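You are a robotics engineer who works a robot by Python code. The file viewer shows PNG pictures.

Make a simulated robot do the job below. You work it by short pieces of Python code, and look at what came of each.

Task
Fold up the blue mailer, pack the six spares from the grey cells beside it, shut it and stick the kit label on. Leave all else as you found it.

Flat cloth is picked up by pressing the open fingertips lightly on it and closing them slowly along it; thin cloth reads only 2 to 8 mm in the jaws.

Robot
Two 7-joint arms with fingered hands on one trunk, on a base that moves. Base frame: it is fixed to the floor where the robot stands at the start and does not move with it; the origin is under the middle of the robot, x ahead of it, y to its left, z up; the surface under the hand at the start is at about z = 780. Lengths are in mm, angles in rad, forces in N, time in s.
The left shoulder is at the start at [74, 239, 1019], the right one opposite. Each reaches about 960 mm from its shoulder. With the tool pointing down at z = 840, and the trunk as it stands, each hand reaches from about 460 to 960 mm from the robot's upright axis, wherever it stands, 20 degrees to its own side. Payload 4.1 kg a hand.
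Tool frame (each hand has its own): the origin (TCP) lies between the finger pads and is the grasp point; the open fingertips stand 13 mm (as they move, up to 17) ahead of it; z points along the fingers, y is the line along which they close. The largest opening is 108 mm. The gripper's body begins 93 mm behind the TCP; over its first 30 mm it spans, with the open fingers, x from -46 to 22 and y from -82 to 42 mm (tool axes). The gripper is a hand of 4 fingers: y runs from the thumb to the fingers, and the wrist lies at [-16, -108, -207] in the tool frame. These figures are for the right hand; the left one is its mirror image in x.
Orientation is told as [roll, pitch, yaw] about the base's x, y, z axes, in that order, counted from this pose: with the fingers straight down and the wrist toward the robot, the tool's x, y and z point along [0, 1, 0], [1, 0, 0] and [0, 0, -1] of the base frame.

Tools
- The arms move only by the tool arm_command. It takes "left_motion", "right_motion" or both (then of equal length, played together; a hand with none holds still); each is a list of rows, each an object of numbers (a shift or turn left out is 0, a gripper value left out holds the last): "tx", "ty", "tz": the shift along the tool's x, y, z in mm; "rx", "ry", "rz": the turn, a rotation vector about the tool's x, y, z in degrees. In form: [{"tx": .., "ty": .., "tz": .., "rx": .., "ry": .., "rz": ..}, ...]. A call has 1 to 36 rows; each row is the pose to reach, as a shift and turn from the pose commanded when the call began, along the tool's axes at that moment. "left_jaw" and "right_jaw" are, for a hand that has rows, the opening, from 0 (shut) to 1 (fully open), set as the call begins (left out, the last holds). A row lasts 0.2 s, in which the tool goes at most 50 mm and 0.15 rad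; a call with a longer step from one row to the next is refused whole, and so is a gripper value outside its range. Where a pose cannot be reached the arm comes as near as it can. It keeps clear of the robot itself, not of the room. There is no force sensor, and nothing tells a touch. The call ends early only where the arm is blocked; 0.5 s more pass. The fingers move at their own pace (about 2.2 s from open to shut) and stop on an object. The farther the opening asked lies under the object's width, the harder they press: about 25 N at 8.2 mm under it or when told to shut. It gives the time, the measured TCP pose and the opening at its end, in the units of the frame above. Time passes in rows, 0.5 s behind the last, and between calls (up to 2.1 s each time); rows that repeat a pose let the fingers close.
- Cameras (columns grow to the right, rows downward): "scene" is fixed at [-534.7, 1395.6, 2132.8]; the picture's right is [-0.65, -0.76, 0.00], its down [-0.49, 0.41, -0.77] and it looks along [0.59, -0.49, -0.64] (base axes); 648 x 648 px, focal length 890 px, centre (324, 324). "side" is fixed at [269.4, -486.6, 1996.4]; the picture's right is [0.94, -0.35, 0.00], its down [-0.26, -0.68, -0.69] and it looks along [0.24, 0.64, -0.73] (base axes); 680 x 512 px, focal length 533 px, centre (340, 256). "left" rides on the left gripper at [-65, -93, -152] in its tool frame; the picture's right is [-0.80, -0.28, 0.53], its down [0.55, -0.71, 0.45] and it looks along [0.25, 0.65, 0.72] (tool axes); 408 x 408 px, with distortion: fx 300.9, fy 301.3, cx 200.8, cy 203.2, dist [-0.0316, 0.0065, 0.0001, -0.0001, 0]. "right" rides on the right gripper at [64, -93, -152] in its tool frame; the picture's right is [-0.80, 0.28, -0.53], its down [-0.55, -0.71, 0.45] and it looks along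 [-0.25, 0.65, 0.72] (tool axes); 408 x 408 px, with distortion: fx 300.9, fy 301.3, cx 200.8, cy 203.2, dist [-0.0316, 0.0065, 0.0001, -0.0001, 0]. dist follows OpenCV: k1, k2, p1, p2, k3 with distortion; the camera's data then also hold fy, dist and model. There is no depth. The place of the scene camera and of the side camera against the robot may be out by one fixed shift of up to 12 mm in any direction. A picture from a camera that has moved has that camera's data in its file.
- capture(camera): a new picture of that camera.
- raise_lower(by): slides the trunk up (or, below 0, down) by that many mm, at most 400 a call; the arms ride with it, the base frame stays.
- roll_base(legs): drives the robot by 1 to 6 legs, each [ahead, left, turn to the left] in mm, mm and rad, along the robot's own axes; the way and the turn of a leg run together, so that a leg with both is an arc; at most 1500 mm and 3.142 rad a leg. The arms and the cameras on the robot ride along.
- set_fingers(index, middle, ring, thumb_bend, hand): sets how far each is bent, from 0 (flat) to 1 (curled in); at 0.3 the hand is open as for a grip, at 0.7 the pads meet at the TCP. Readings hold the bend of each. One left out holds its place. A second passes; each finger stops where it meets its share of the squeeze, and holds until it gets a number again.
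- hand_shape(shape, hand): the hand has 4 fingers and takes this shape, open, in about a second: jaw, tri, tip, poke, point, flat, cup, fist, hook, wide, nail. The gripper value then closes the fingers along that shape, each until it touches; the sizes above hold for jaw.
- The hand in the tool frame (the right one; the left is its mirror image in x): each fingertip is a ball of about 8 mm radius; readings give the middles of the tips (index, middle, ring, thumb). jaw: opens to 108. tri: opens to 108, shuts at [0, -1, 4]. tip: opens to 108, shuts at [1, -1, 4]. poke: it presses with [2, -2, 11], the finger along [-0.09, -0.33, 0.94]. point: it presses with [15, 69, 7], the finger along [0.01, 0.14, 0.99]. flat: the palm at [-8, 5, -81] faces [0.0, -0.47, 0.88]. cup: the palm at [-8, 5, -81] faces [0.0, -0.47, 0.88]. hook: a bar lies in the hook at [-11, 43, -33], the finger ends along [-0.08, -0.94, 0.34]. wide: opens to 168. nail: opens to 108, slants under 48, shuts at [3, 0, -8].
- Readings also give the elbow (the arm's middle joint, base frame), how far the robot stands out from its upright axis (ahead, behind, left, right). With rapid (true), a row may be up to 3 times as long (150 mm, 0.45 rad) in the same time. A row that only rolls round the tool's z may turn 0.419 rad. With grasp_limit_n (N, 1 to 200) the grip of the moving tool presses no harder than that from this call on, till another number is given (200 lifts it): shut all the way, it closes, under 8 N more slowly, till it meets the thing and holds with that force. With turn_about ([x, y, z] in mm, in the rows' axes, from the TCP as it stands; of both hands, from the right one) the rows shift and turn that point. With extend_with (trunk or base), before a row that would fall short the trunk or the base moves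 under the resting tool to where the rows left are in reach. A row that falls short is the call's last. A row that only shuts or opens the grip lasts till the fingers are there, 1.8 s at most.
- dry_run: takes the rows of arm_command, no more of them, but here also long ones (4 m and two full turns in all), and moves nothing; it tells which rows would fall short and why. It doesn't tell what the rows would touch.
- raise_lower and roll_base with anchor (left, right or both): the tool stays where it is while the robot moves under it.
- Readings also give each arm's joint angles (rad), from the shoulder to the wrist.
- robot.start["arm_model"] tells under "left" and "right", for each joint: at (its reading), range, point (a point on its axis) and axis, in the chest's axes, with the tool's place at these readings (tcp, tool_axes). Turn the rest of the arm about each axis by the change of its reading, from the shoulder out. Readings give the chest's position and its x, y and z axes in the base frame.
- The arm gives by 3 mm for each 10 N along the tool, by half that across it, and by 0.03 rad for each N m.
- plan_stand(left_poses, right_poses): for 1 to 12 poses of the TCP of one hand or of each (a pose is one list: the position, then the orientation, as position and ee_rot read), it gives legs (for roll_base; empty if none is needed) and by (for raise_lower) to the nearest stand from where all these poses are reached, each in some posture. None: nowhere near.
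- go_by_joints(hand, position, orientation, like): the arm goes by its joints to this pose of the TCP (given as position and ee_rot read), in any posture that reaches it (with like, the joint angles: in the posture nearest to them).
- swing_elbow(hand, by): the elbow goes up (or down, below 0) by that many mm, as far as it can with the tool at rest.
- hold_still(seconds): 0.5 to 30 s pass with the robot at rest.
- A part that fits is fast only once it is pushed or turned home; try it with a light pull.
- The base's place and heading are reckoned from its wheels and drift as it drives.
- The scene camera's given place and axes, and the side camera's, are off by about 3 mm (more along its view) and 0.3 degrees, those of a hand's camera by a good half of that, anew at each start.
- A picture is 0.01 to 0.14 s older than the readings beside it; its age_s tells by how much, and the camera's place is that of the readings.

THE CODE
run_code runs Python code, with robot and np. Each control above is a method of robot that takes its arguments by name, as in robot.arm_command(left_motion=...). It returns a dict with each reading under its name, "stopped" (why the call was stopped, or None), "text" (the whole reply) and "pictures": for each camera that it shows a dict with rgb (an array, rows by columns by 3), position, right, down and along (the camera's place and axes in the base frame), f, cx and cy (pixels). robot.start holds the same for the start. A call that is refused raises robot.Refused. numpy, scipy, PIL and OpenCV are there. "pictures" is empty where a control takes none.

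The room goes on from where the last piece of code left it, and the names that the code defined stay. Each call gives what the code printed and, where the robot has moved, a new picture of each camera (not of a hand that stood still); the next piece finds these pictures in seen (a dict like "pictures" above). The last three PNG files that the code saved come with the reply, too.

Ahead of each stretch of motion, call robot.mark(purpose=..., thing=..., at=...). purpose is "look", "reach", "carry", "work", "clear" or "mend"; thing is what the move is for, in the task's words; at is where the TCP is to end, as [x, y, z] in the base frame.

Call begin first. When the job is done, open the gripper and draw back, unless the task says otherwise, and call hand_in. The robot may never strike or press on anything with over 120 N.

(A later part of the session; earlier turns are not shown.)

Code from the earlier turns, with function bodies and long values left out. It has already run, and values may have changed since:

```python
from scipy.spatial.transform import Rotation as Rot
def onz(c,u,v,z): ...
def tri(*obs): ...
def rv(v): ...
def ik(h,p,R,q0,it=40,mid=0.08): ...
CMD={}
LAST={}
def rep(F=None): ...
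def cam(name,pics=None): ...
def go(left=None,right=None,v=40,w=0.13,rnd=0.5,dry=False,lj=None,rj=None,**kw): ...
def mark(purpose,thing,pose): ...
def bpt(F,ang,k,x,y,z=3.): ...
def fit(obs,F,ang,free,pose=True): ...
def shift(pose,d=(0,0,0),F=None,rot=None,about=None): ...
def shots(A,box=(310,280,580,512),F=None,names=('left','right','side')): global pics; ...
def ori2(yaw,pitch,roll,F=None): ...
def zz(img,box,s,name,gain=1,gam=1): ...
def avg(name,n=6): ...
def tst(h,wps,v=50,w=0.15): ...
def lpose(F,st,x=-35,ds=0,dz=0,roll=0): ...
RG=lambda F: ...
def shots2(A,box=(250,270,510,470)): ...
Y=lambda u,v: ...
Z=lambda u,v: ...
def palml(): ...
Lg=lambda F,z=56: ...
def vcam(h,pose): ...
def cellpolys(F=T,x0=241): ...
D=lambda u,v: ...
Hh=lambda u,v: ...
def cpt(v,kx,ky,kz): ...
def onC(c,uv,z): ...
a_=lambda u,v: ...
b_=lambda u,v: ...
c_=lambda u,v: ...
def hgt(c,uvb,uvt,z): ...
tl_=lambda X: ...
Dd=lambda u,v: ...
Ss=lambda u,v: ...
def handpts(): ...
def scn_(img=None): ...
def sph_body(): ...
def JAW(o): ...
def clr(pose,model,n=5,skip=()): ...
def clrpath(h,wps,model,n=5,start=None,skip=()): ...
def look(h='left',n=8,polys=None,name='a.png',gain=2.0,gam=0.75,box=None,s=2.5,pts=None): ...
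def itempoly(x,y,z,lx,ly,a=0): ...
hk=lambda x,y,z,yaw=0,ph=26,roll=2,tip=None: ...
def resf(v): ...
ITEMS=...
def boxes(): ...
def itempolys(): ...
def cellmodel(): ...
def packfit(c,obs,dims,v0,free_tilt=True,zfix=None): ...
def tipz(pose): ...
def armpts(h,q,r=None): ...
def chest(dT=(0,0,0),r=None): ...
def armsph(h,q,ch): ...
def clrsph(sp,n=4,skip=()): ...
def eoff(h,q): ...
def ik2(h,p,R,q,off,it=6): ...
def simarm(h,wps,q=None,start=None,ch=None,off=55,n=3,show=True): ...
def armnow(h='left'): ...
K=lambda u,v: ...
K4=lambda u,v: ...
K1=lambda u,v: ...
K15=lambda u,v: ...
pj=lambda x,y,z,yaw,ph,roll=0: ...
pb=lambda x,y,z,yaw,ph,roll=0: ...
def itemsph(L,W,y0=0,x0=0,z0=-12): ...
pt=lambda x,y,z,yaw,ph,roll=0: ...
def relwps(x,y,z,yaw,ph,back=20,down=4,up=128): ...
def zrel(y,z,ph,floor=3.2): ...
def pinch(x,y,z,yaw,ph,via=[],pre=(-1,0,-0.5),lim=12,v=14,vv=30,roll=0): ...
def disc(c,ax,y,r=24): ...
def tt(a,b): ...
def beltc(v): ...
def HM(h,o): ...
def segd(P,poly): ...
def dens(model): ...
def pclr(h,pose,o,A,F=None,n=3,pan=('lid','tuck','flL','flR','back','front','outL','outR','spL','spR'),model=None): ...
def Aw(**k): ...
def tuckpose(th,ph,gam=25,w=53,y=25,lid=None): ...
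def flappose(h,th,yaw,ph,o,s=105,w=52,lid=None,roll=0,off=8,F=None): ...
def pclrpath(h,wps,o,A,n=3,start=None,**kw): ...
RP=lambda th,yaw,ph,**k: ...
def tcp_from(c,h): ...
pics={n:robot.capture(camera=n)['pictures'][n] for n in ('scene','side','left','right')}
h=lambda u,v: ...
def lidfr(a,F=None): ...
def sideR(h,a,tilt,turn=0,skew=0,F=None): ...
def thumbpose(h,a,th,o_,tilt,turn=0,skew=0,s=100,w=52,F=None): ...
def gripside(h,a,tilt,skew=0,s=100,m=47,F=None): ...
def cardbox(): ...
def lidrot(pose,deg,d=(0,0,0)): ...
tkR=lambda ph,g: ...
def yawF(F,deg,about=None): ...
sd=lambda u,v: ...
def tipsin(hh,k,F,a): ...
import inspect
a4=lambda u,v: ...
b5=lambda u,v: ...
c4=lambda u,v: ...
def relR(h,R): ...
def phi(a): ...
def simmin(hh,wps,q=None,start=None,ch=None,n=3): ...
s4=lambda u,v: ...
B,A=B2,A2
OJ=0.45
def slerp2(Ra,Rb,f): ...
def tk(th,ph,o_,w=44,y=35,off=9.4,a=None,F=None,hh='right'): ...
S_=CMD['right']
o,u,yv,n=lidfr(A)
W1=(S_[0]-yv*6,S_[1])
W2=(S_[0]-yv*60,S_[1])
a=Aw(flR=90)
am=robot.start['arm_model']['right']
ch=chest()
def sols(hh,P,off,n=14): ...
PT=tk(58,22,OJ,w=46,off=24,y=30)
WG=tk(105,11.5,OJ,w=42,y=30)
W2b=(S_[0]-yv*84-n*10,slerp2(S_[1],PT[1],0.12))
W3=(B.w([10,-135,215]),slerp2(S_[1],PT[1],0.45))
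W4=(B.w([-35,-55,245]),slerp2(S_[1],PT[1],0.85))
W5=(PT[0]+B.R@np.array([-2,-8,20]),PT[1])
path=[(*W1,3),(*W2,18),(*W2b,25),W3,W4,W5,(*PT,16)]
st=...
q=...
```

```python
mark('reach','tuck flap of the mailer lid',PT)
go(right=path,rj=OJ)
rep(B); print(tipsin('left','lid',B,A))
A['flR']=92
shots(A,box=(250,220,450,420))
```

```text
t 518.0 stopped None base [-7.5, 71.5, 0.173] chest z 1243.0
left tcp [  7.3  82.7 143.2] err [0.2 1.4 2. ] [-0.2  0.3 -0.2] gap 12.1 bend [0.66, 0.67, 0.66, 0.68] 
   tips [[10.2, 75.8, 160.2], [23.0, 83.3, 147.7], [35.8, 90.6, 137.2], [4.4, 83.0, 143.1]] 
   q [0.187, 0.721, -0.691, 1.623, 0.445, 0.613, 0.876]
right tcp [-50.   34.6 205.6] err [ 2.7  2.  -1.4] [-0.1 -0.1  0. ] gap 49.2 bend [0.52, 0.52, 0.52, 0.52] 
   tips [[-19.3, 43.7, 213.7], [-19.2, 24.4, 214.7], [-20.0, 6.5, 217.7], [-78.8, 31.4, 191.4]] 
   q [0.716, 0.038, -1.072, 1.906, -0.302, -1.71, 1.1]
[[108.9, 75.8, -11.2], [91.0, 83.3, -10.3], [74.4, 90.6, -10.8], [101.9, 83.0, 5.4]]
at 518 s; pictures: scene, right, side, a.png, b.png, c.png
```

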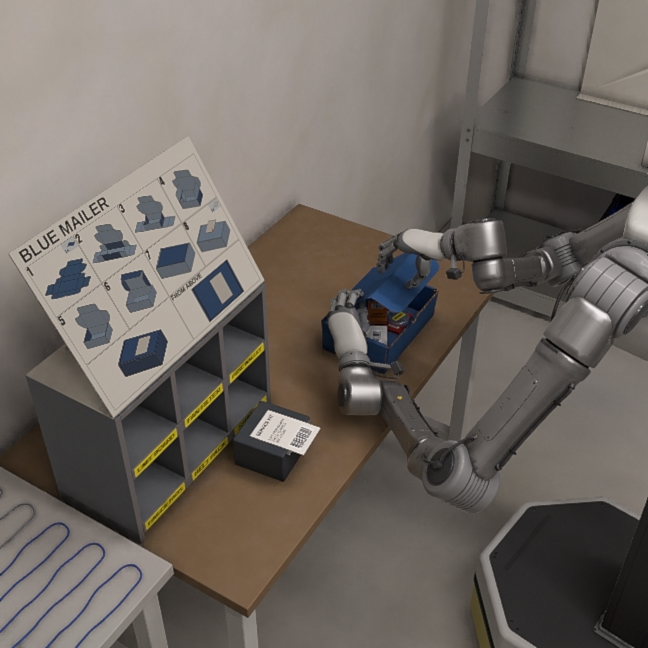

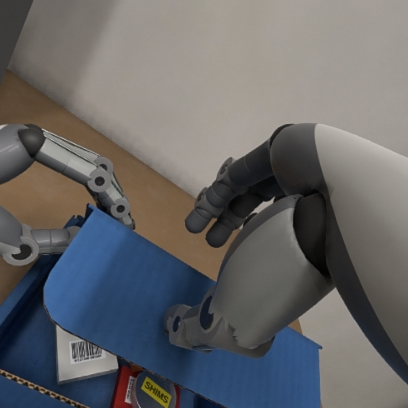

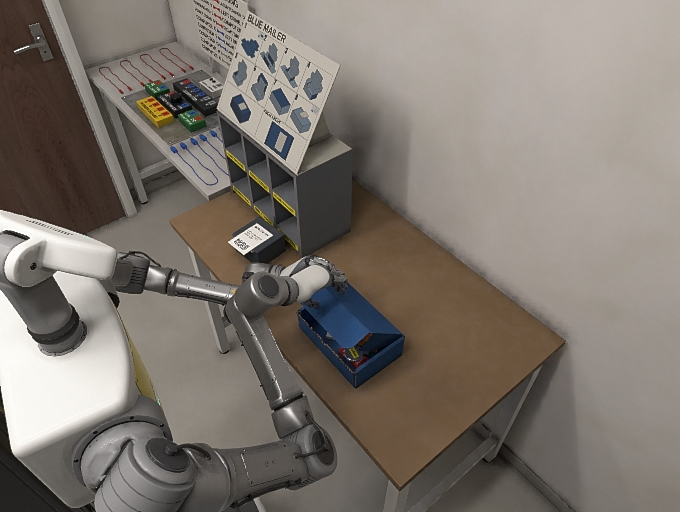

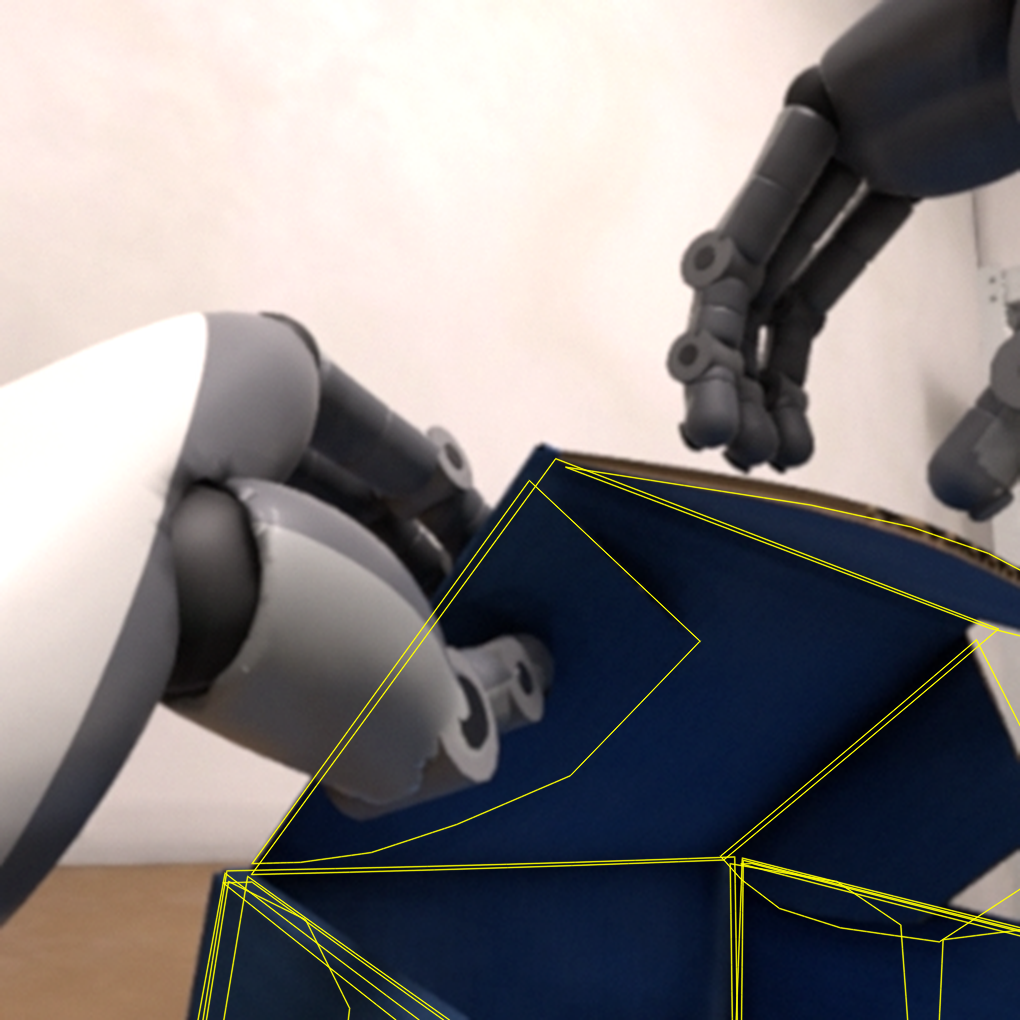

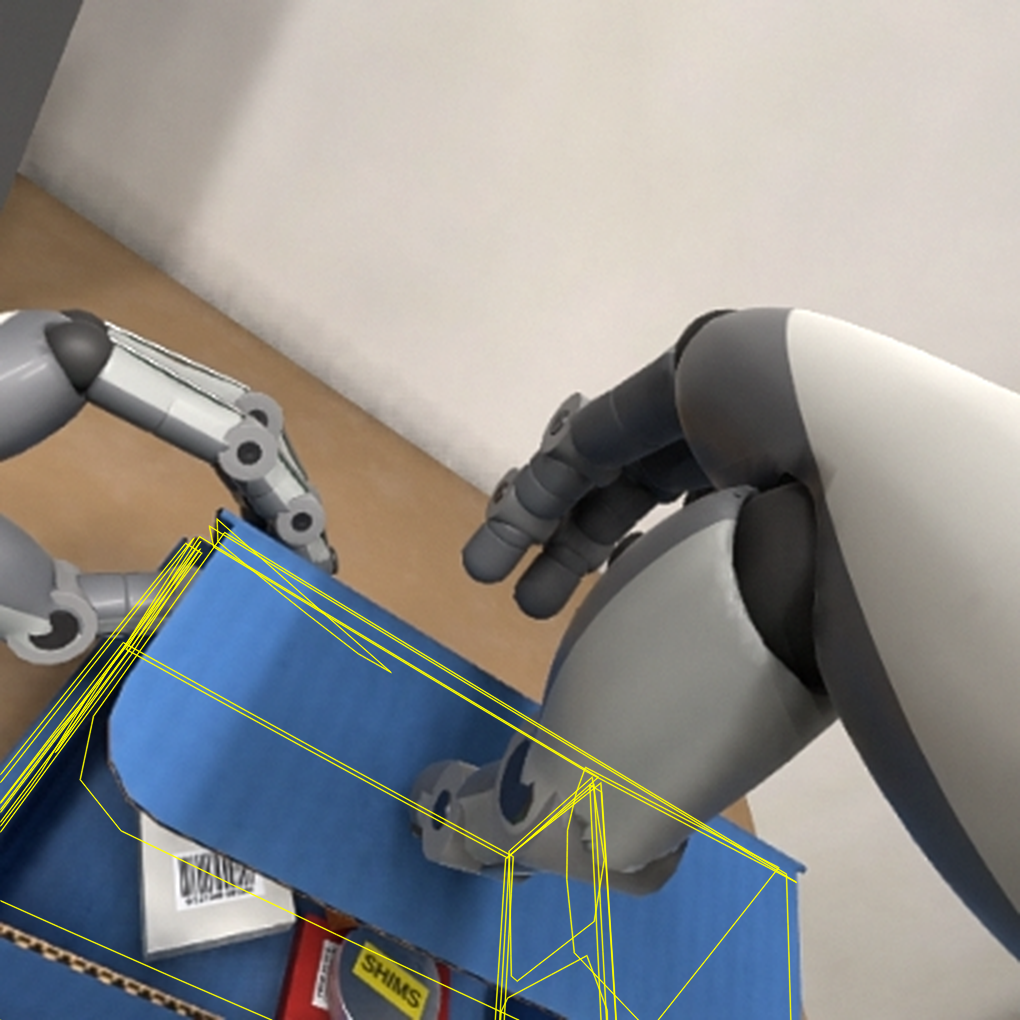

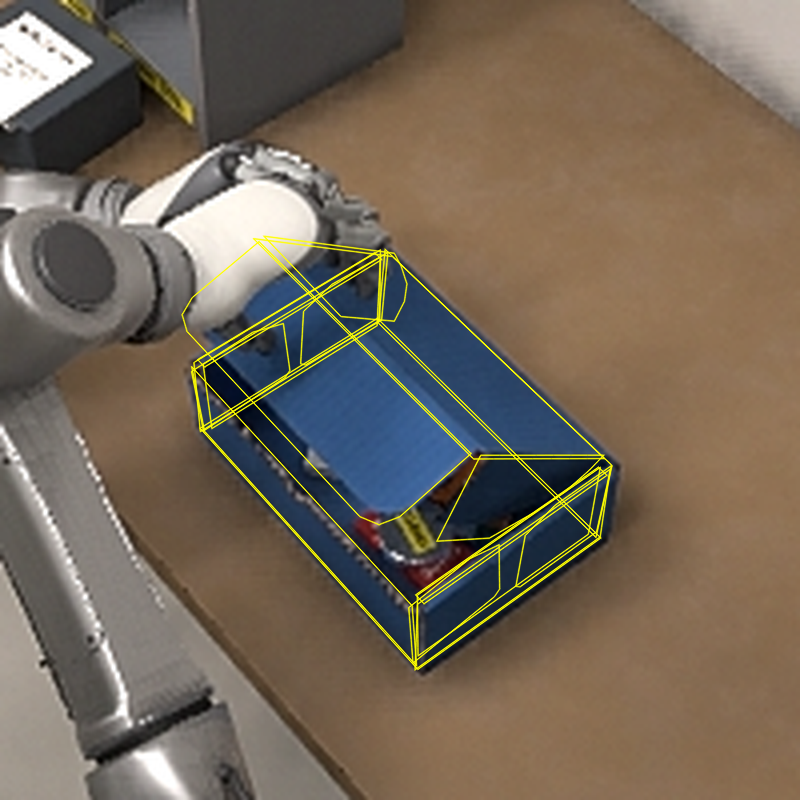

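```python
zz(pics['left']['rgb'],(260,220,408,408),5,'a.png',2.0,0.6)
im=avg('side',6); im=im['rgb'] if isinstance(im,dict) else im
zz(im,(310,300,420,400),9,'b.png',1.5,0.7)
im=avg('scene',6); im=im['rgb'] if isinstance(im,dict) else im
zz(im,(320,250,450,380),8,'c.png',1.5,0.7)
```

```text
at 518 s; pictures: a.png, b.png, c.png
```

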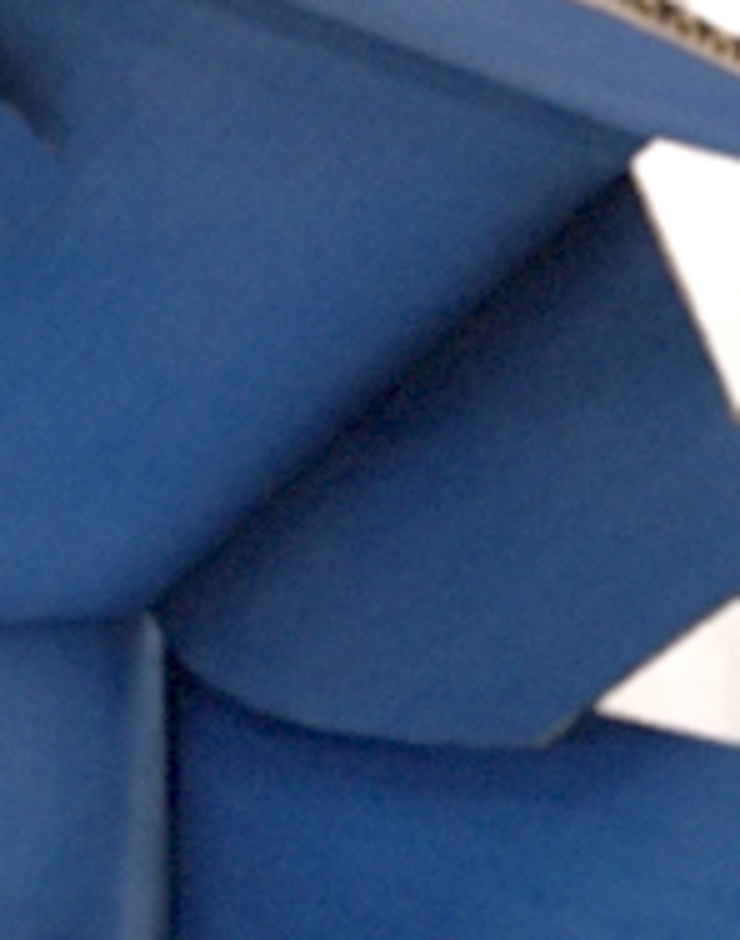

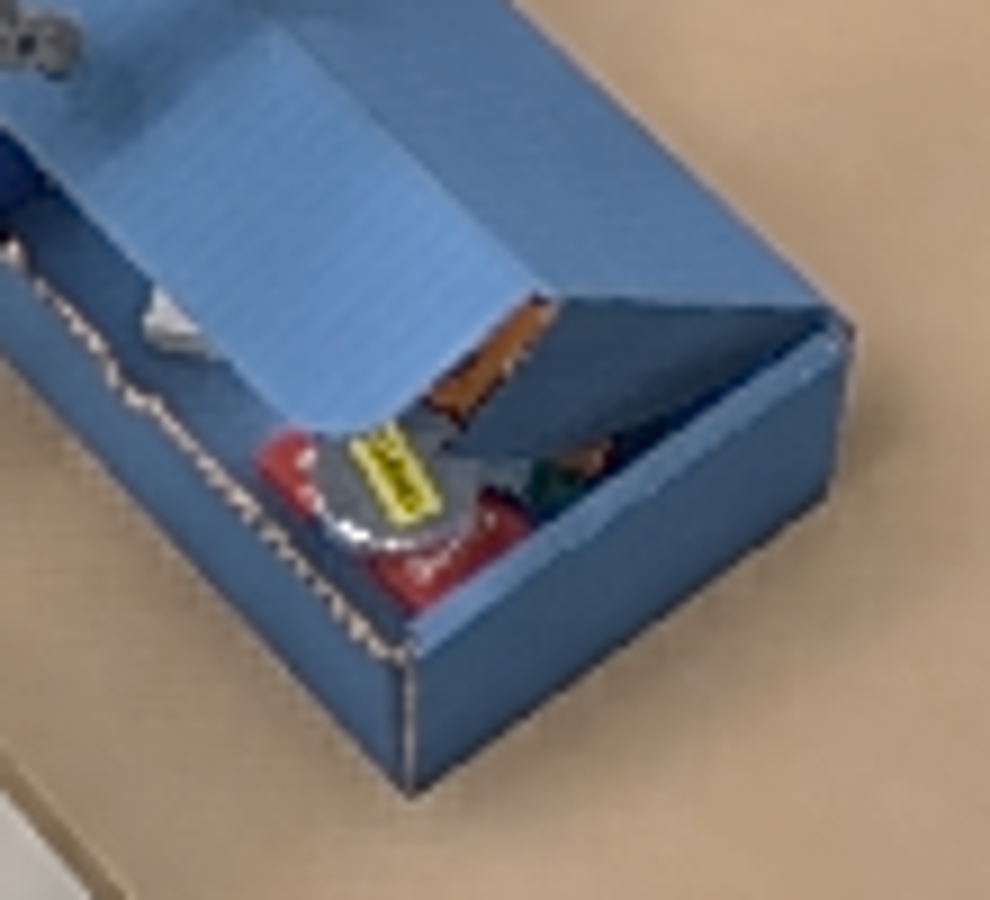

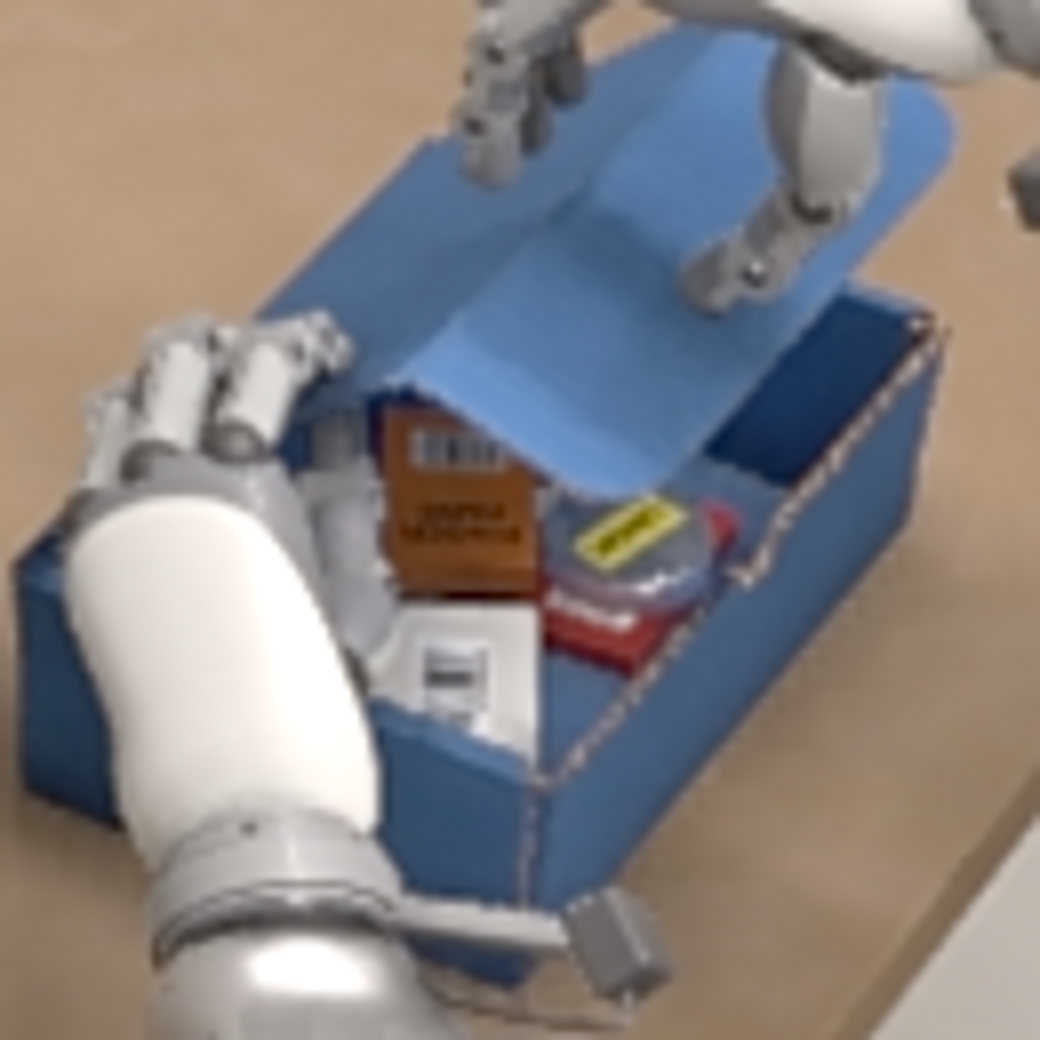

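```python
cl,cr,cs,cc=cam('left',pics),cam('right',pics),cam('side',pics),cam('scene',pics)
a5=lambda u,v:(260+u/5,220+v/5); b9=lambda u,v:(310+u/9,300+v/9); c8=lambda u,v:(320+u/8,250+v/8)
obs=[(cl,'flR',(223,-178.5,1.4),a5(545,748)),(cl,'lid',(312,-111,1.4),a5(652,140)),(cl,'lid',(312,111,1.4),h(541,446)),(cl,'back',(156,116.5,1.4),h(218,875)),
(cs,'flR',(282,-178.5,1.4),b9(450,452)),(cs,'front',(-157,-118,1.4),b9(405,652)),(cs,'floor',(-80,-120,0),b9(412,797)),(cs,'back',(157,-118,0),b9(850,325)),(cs,'floor',(80,-120,0),b9(830,500)),(cs,'lid',(312,-111,0),b9(548,297)),
(cc,'front',(-157,118,1.4),c8(535,783)),(cc,'front',(-157,-118,1.4),c8(942,330)),(cc,'back',(157,118,0),c8(18,565)),(cc,'floor',(80,120,0),c8(22,790)),(cc,'lid',(312,111,0),c8(388,380)),
(cr,'lid',(312,111,0),h(222,511)),(cr,'lid',(312,-111,0),h(803,866)),(cr,'tuck',(385,88,0),h(140,810))]
B2,A2=fit(obs,B,A,['lid','tuck','flR','front'])
print(phi(A2))
shots(A2,F=B2,box=(250,220,450,420))
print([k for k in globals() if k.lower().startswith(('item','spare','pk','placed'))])
```

```text
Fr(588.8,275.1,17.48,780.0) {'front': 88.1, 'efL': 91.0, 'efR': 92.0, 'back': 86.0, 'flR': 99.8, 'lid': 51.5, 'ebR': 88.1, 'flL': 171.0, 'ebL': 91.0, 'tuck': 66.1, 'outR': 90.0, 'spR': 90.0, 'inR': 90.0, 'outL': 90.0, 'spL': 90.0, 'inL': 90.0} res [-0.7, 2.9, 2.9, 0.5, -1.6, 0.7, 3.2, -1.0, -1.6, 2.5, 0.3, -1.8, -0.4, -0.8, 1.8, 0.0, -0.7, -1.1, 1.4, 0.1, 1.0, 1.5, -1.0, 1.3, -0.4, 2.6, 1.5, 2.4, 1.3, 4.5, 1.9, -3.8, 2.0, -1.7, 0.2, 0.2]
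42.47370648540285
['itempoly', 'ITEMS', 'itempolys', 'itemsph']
at 518 s; pictures: a.png, b.png, c.png
```

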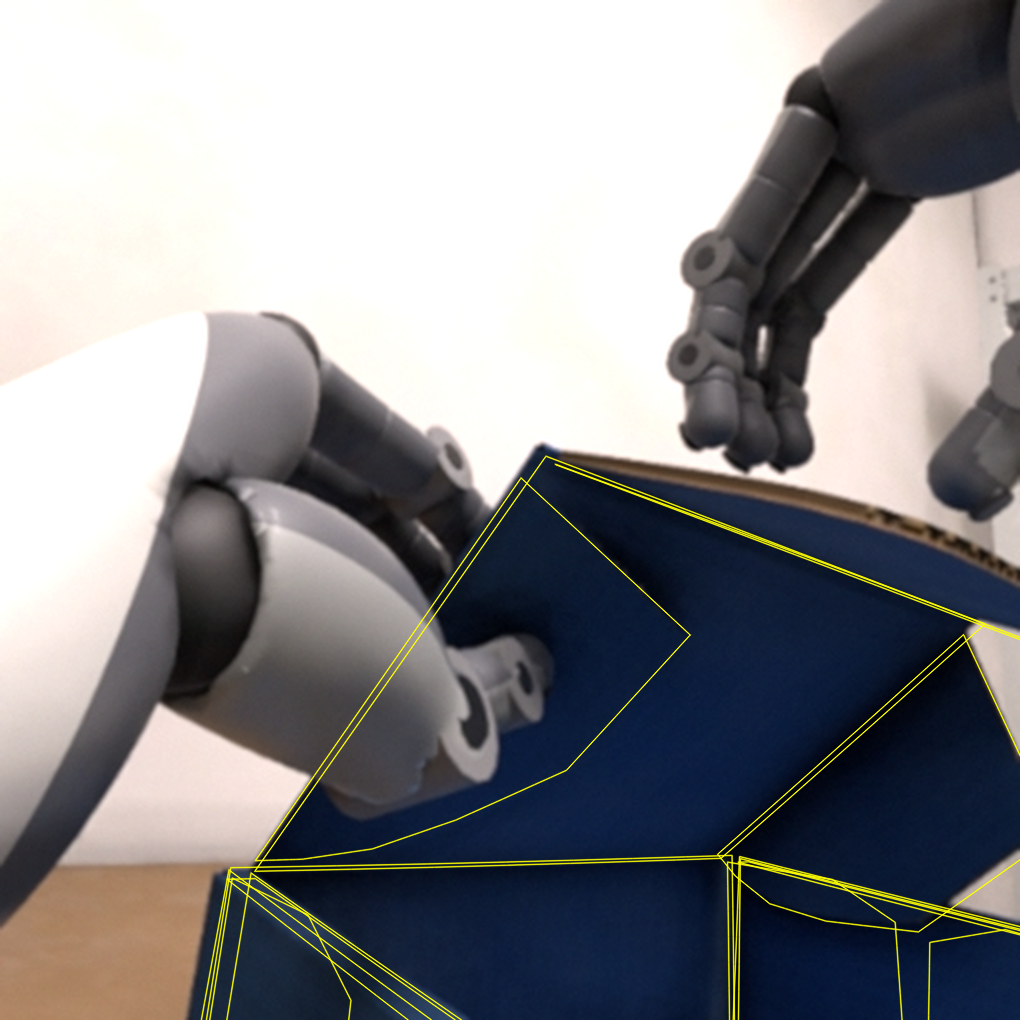

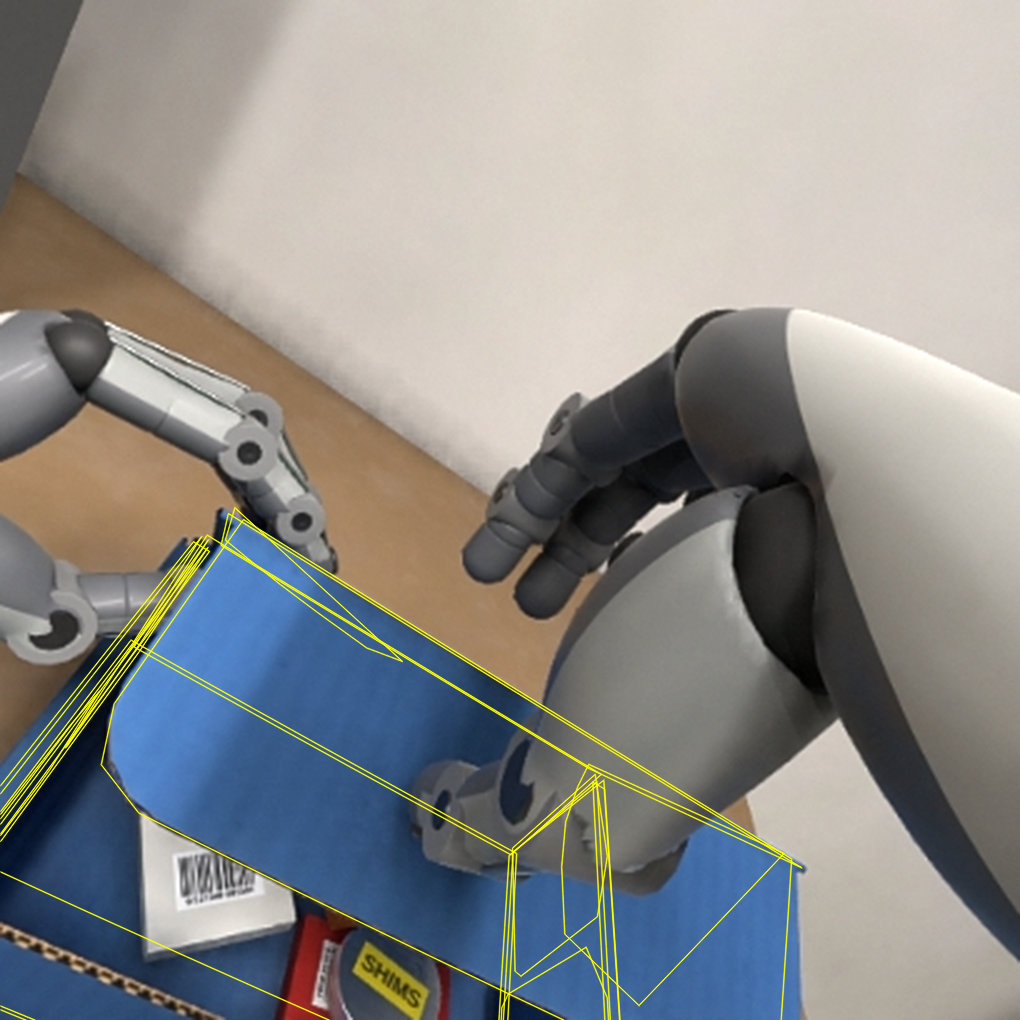

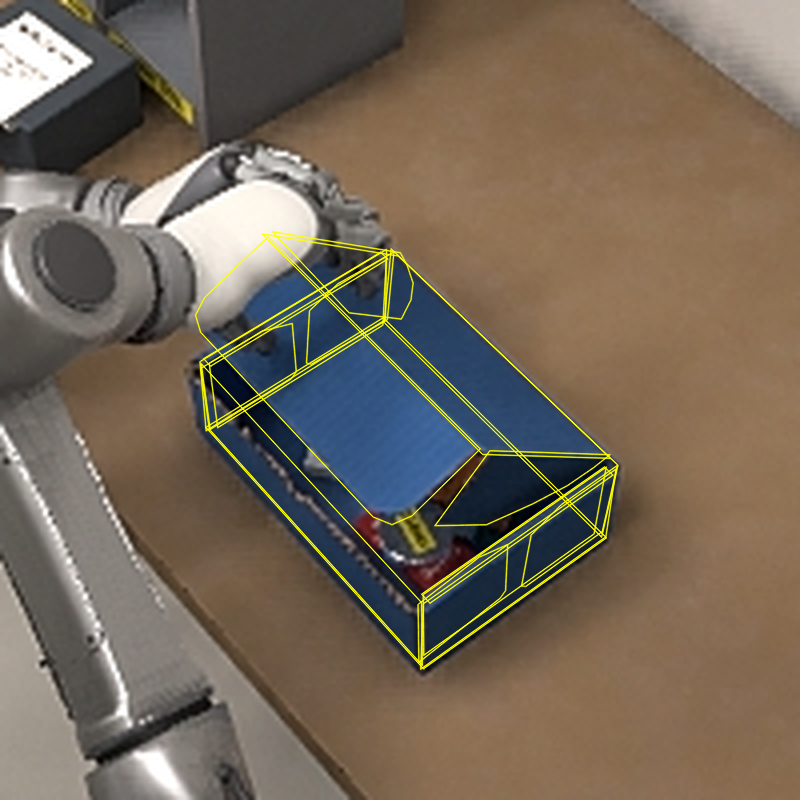

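```python
print(ITEMS)
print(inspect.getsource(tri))
def T3(*o_): 
    r=tri(list(o_)); return r
for nm,o_ in (('front TR',[(cs,b9(405,652)),(cc,c8(942,330))]),('front TL',[(cs,(250+190/4,220+367/4)),(cc,c8(535,783))]),('floor FR',[(cs,b9(412,797)),(cc,c8(912,522))]),('floor FL',[(cs,(250+197/4,220+432/4)),(cc,c8(522,985))]),('lid TL',[(cr,h(222,511)),(cl,h(541,446)),(cc,c8(388,380))]),('lid TR',[(cr,h(803,866)),(cl,a5(652,140)),(cs,b9(548,297))])):
    r=T3(*o_); X=r[0] if isinstance(r,tuple) else r; print(nm,B2.l(X).round(1),r[1] if isinstance(r,tuple) else '')
for z in (76,79,82): print(z,[B2.l(onz(cr,h(*p),780+z)).round(1).tolist() for p in ((0,930),(110,975),(215,1018))])
zz(pics['right']['rgb'],(0,180,230,408),4.5,'a.png',1.2,0.8)
```

```text
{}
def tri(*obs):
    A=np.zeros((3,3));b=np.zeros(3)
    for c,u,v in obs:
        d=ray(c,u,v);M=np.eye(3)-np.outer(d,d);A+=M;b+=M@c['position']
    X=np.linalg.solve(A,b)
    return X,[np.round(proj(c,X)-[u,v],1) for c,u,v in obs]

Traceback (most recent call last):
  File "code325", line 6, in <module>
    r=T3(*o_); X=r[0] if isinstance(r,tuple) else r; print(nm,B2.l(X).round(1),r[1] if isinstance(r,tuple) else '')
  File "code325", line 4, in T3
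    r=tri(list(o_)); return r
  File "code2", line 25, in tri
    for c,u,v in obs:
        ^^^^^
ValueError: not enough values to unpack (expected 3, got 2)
at 518 s; pictures: none, as the robot has not moved
```

```python
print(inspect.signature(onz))
for nm,o_ in (('front TR',[(cs,b9(405,652)),(cc,c8(942,330))]),('front TL',[(cs,(250+190/4,220+367/4)),(cc,c8(535,783))]),('floor FR',[(cs,b9(412,797)),(cc,c8(912,522))]),('floor FL',[(cs,(250+197/4,220+432/4)),(cc,c8(522,985))]),('lid TL',[(cr,h(222,511)),(cl,h(541,446)),(cc,c8(388,380))]),('lid TR',[(cr,h(803,866)),(cl,a5(652,140)),(cs,b9(548,297))])):
    X,e=tri(*[(c,*uv) for c,uv in o_]); print(nm,B2.l(X).round(1),np.array(e).tolist())
for z in (73,76,79): print(z,[B2.l(onz(cr,*h(*p),780+z)).round(1).tolist() for p in ((0,930),(110,975),(215,1018))])
print(B2.l(bpt(B2,A2,'lid',312,111,0)),B2.l(cr['position']))
zz(pics['right']['rgb'],(0,180,230,408),4.5,'a.png',1.2,0.8)
```

```text
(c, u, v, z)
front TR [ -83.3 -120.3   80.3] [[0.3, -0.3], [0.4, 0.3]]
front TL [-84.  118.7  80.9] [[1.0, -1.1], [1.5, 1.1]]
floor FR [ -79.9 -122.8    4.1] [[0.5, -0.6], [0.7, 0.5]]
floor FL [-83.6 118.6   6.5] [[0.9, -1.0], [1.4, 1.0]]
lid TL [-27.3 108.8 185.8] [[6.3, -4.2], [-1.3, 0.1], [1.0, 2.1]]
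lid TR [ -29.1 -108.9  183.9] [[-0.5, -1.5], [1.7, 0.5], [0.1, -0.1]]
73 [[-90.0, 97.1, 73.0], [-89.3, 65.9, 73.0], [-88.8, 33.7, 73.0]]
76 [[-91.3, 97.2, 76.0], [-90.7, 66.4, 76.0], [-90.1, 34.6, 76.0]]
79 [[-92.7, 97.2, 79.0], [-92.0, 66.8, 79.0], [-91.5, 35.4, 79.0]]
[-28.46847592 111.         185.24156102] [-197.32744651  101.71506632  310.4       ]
at 518 s; pictures: a.png
```

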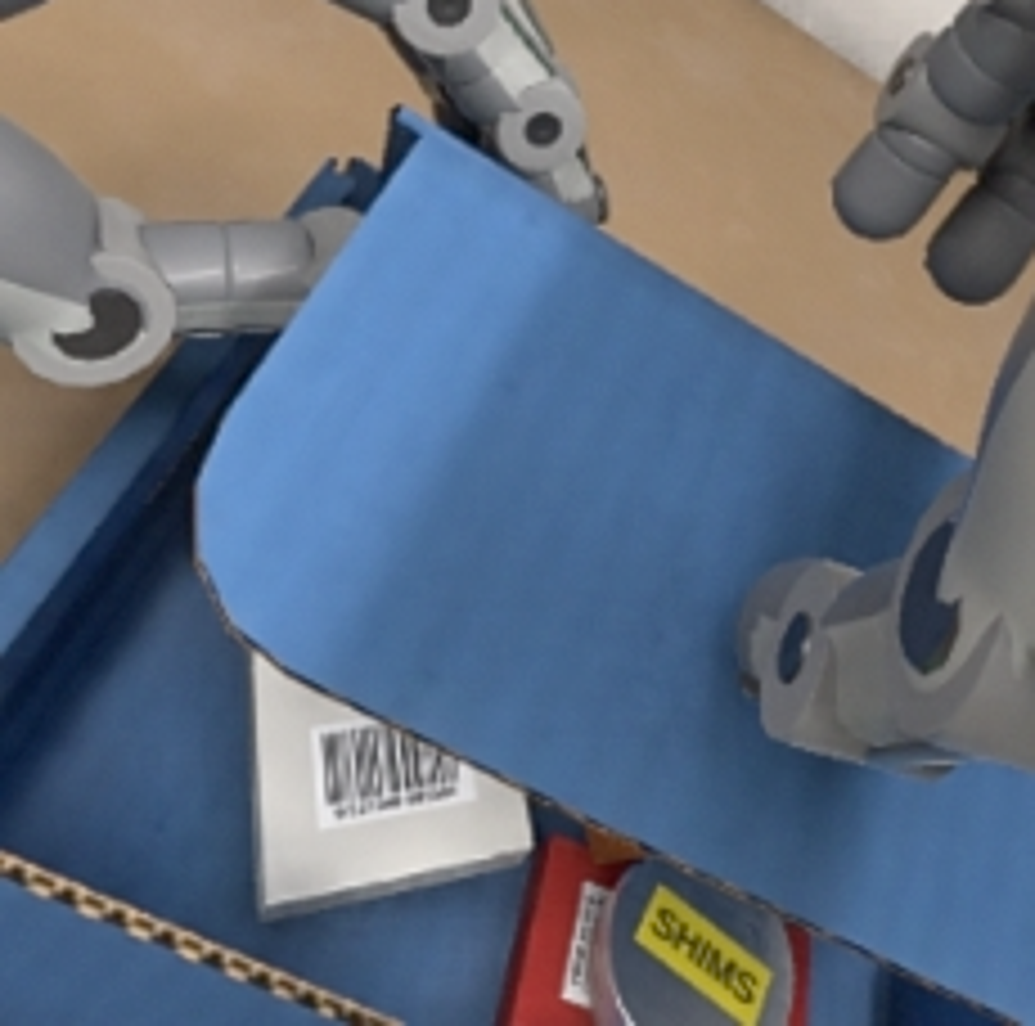

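```python
B,A=B2,A2; A['tuck']=65
r_=robot.capture(camera='right'); print({k:r_[k] for k in r_ if 'right_position' in k or 'right_ee' in k}, CMD['right'][0].round(1))
arc=[tk(th,ph,OJ,w=44,y=30,off=off) for th,ph,off in ((65,22,12),(72,22,9.4),(81,21,9.4),(90,19,9.4),(99,15,9.4),(107,9.3,9.4))]
for P,th in zip(arc,(65,72,81,90,99,106)): print(B.l(P[0]).round(1),pclr('right',P,OJ,Aw(tuck=th),n=3,pan=('lid','tuck','front')))
E=np.array([2.0,0,-1.0])
arc=[shift(P,-E,B) for P in arc]
mark('work','tuck flap of the mailer lid',arc[-1])
go(right=[(*arc[0],10)]+[(*P,7) for P in arc[1:]],w=0.08,grasp_limit_n=40)
rep(B); A['tuck']=105
print(tipsin('left','lid',B,A),tipsin('right','lid',B,A),tipsin('right','tuck',B,A))
shots(A,box=(250,220,450,420))
```

```text
{} [524.8 291.2 987. ]
[-45.   32.6 193.7] [(2.6, 'tuck', 'tht'), (14.5, 'lid', 'idx'), (89.8, 'front', 'tht')]
[-42.7  32.6 186. ] [(-0.0, 'tuck', 'tht'), (10.4, 'lid', 'mid'), (82.3, 'front', 'tht')]
[-39.8  32.6 178.9] [(0.0, 'tuck', 'tht'), (6.8, 'lid', 'idx'), (76.1, 'front', 'tht')]
[-35.7  32.6 171.8] [(0.0, 'tuck', 'tht'), (3.7, 'lid', 'idx'), (70.8, 'front', 'tht')]
[-30.3  32.6 164.2] [(-0.0, 'tuck', 'tht'), (0.3, 'lid', 'idx'), (66.5, 'front', 'tht')]
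[-24.6  32.6 156.8] [(-3.4, 'lid', 'idx'), (-0.8, 'tuck', 'tht'), (64.0, 'front', 'tht')]
t 520.7 stopped None base [-7.5, 71.5, 0.173] chest z 1242.5
left tcp [  2.7  84.8 140.7] err [-0.8  1.5 -0.5] [-0.1  0.1 -0.2] gap 12.9 bend [0.67, 0.67, 0.67, 0.68] 
   tips [[6.1, 79.8, 155.9], [18.4, 85.5, 145.3], [30.3, 93.4, 135.2], [-0.6, 84.4, 139.4]] 
   q [0.188, 0.723, -0.695, 1.62, 0.443, 0.616, 0.876]
right tcp [-26.4  32.6 157.6] err [ 0.2 -0.  -0.2] [-0.3  0.1  0.1] gap 50.8 bend [0.52, 0.51, 0.52, 0.51] 
   tips [[6.7, 42.0, 158.7], [6.9, 22.7, 158.8], [5.6, 4.5, 162.8], [-59.3, 30.0, 149.1]] 
   q [0.738, 0.012, -0.969, 1.752, -0.082, -1.682, 1.056]
[[109.2, 79.8, -3.1], [92.9, 85.5, -3.6], [77.4, 93.4, -4.2], [103.0, 84.4, 13.6]] [[110.6, 42.0, -5.6], [110.6, 22.7, -5.8], [114.3, 4.5, -7.9], [152.8, 30.0, 46.0]] [[160.4, 42.0, 44.0], [160.2, 22.7, 44.0], [157.2, 4.5, 41.0], [199.3, 30.0, -10.2]]
at 521 s; pictures: scene, right, side, a.png, b.png, c.png
```

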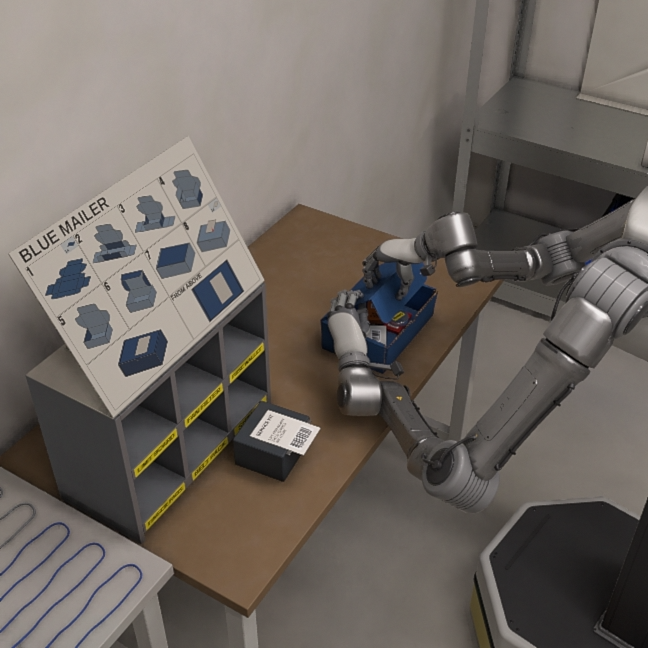

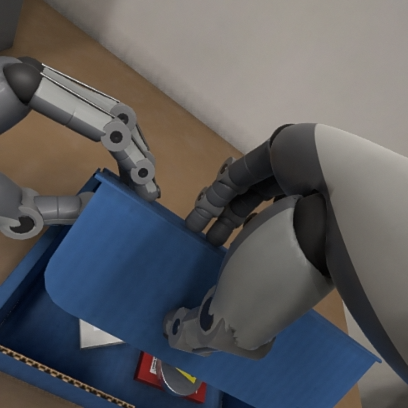

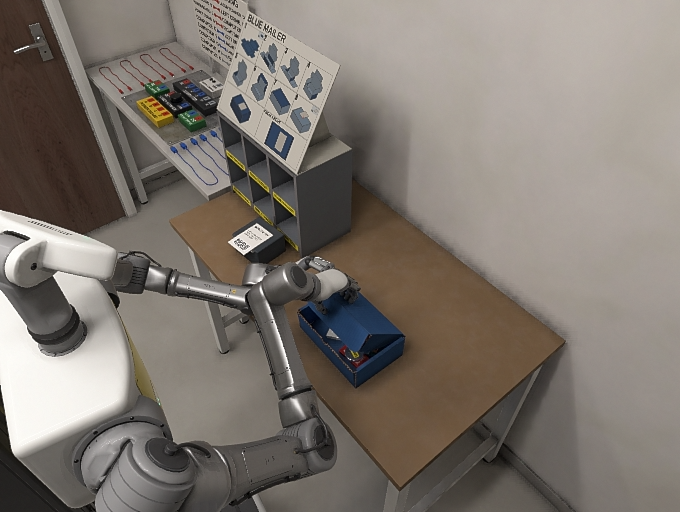

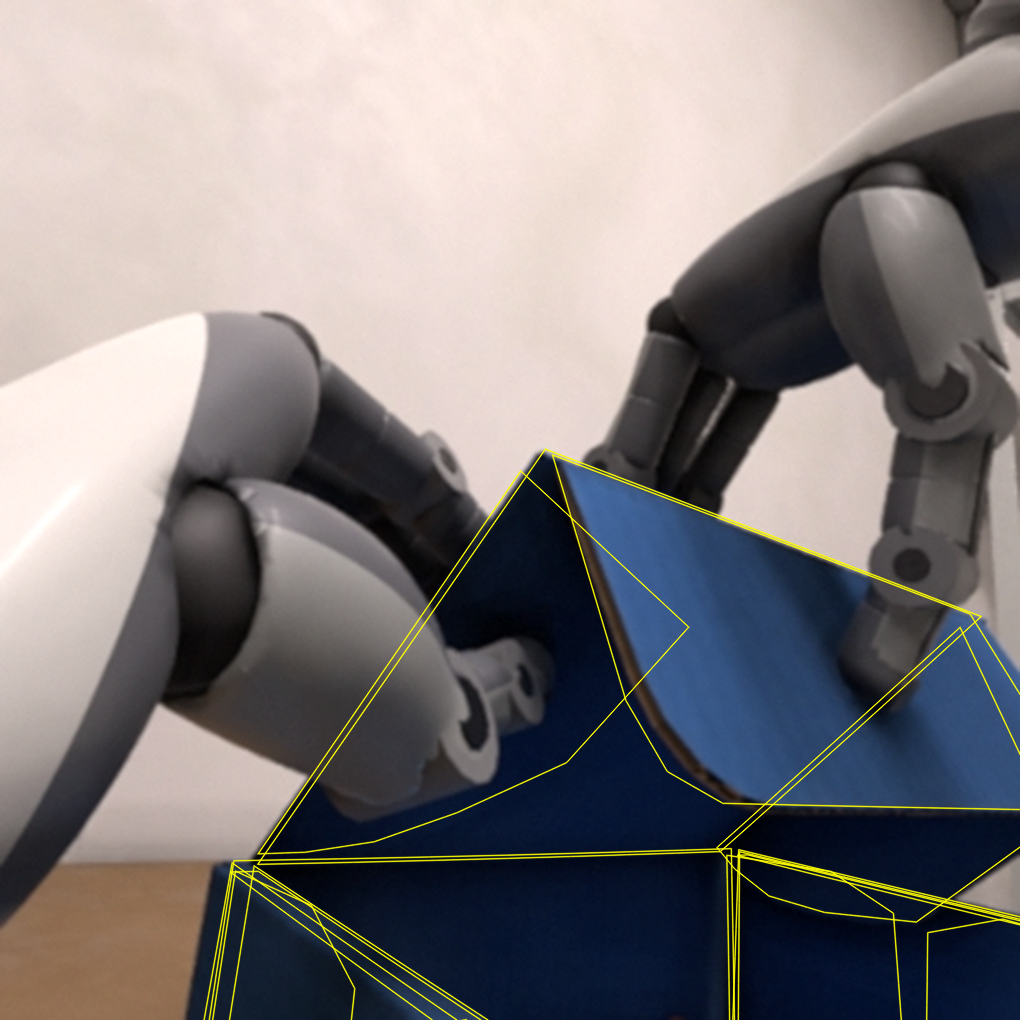

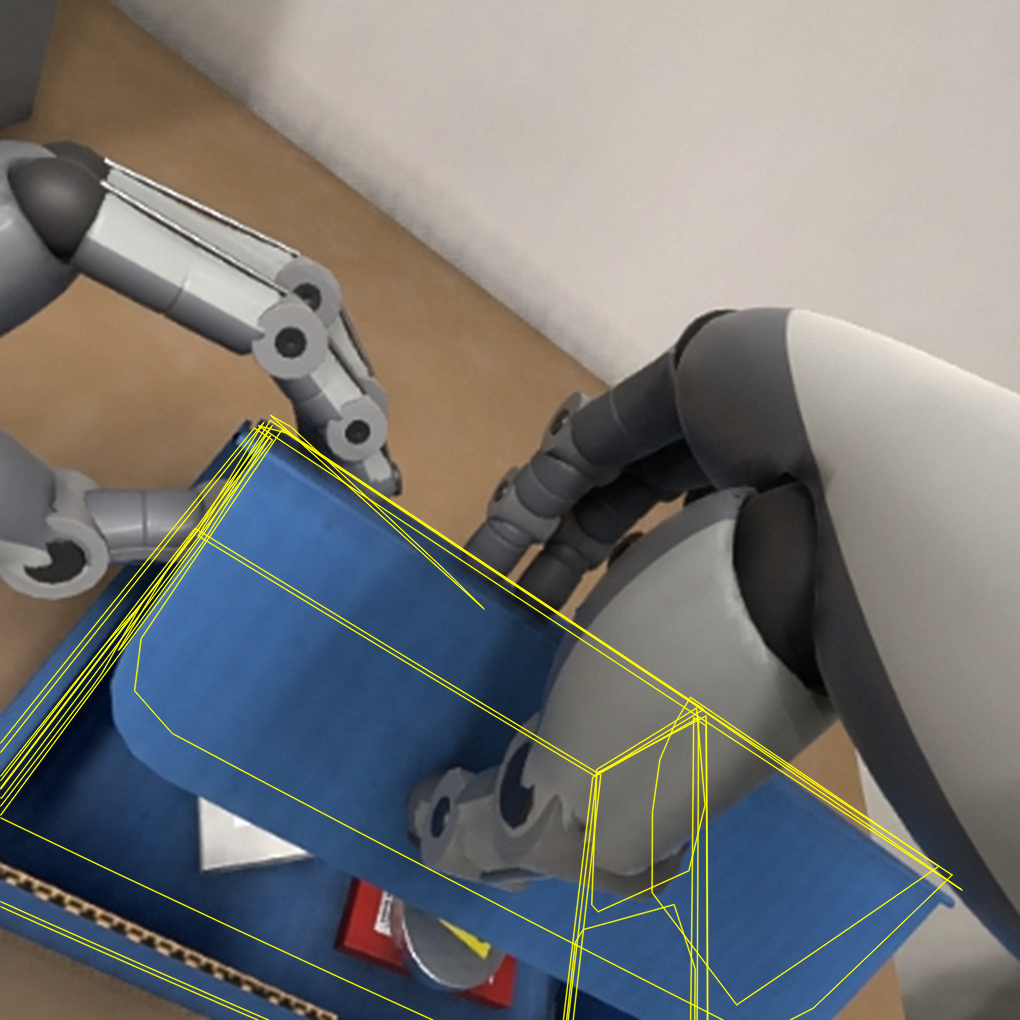

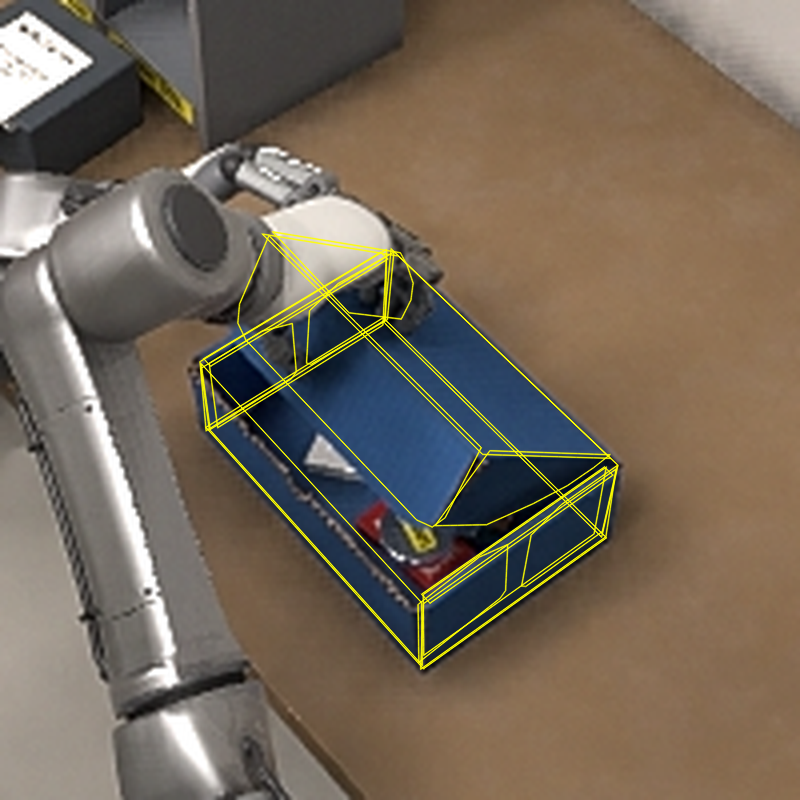

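```python
A['lid']=53.8; A['tuck']=103
S_=CMD['left']; o,u,yv,n=lidfr(A)
def turnL(P,deg,d): return (P[0]+d,rv(u*np.radians(deg))@P[1])
for sg in (1,-1):
    P=turnL(S_,25*sg,yv*38); print(sg,B.l(P[0]+P[1]@np.array([16,-108,-207.])).round())
SGN=[sg for sg in (1,-1) if (lambda P:(P[0]+P[1]@np.array([16,-108,-207.]))[2])(turnL(S_,25*sg,yv*38))>900][0]
pathL=[(*turnL(S_,1*SGN,yv*3),1.6),(*turnL(S_,14*SGN,yv*26),12),(*turnL(S_,26*SGN,yv*52-n*2),16)]
st=S_
for W in pathL:
    print(B.l(W[0]).round(),pclr('left',W[:2],0.36,Aw(flL=100),n=4))
q=None;st=None
for W in pathL:
    q=simmin('left',[W],q=q,start=st); st=W[:2]
print(clrpath('left',pathL,JAW(0.36),skip=('lid',)))
```

```text
1 [-156.  249.   28.]
-1 [-49. 349. 154.]
[  4.  86. 141.] [(-11.3, 'flL', 'thi'), (12.0, 'lid', 'idx'), (19.7, 'tuck', 'thm'), (23.5, 'spL', 'thi+')]
[  4. 109. 141.] [(0.5, 'flL', 'tht'), (9.8, 'lid', 'idx'), (27.0, 'spL', 'tht'), (27.5, 'outL', 'tht+')]
[  5. 135. 143.] [(10.8, 'lid', 'idx'), (10.9, 'flL', 'idx'), (37.2, 'spL', 'tht'), (37.3, 'outL', 'tht')]
  q [0.2, 0.73, -0.71, 1.61, 0.44, 0.62, 0.89] a6 [-0.7, -0.67, -0.25] elbow [-398.0, 437.0, 177.0] off 199 err 0.0 [(29.2, 'table', 'fore'), (59.6, 'label', 'wcap'), (60.6, 'disp', 'wcap')]
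  q [0.32, 0.92, -0.86, 1.57, 0.37, 0.68, 1.03] a6 [-0.72, -0.5, -0.48] elbow [-361.0, 477.0, 235.0] off 215 err 0.0 [(27.4, 'disp', 'wcap'), (30.4, 'table', 'fore'), (38.1, 'label', 'wcap')]
  q [0.47, 1.05, -1.03, 1.49, 0.26, 0.77, 1.16] a6 [-0.7, -0.29, -0.65] elbow [-329.0, 497.0, 289.0] off 214 err 0.0 [(21.8, 'label', 'fore'), (27.1, 'disp', 'fore'), (47.2, 'table', 'fend')]
[(21.2, 'bL', 'thm'), (21.9, 'disp', 'wrist'), (28.7, 'label', 'wrist'), (36.6, 'table', 'wrist'), (39.1, 'bF', 'thm')]
at 521 s; pictures: none, as the robot has not moved
```

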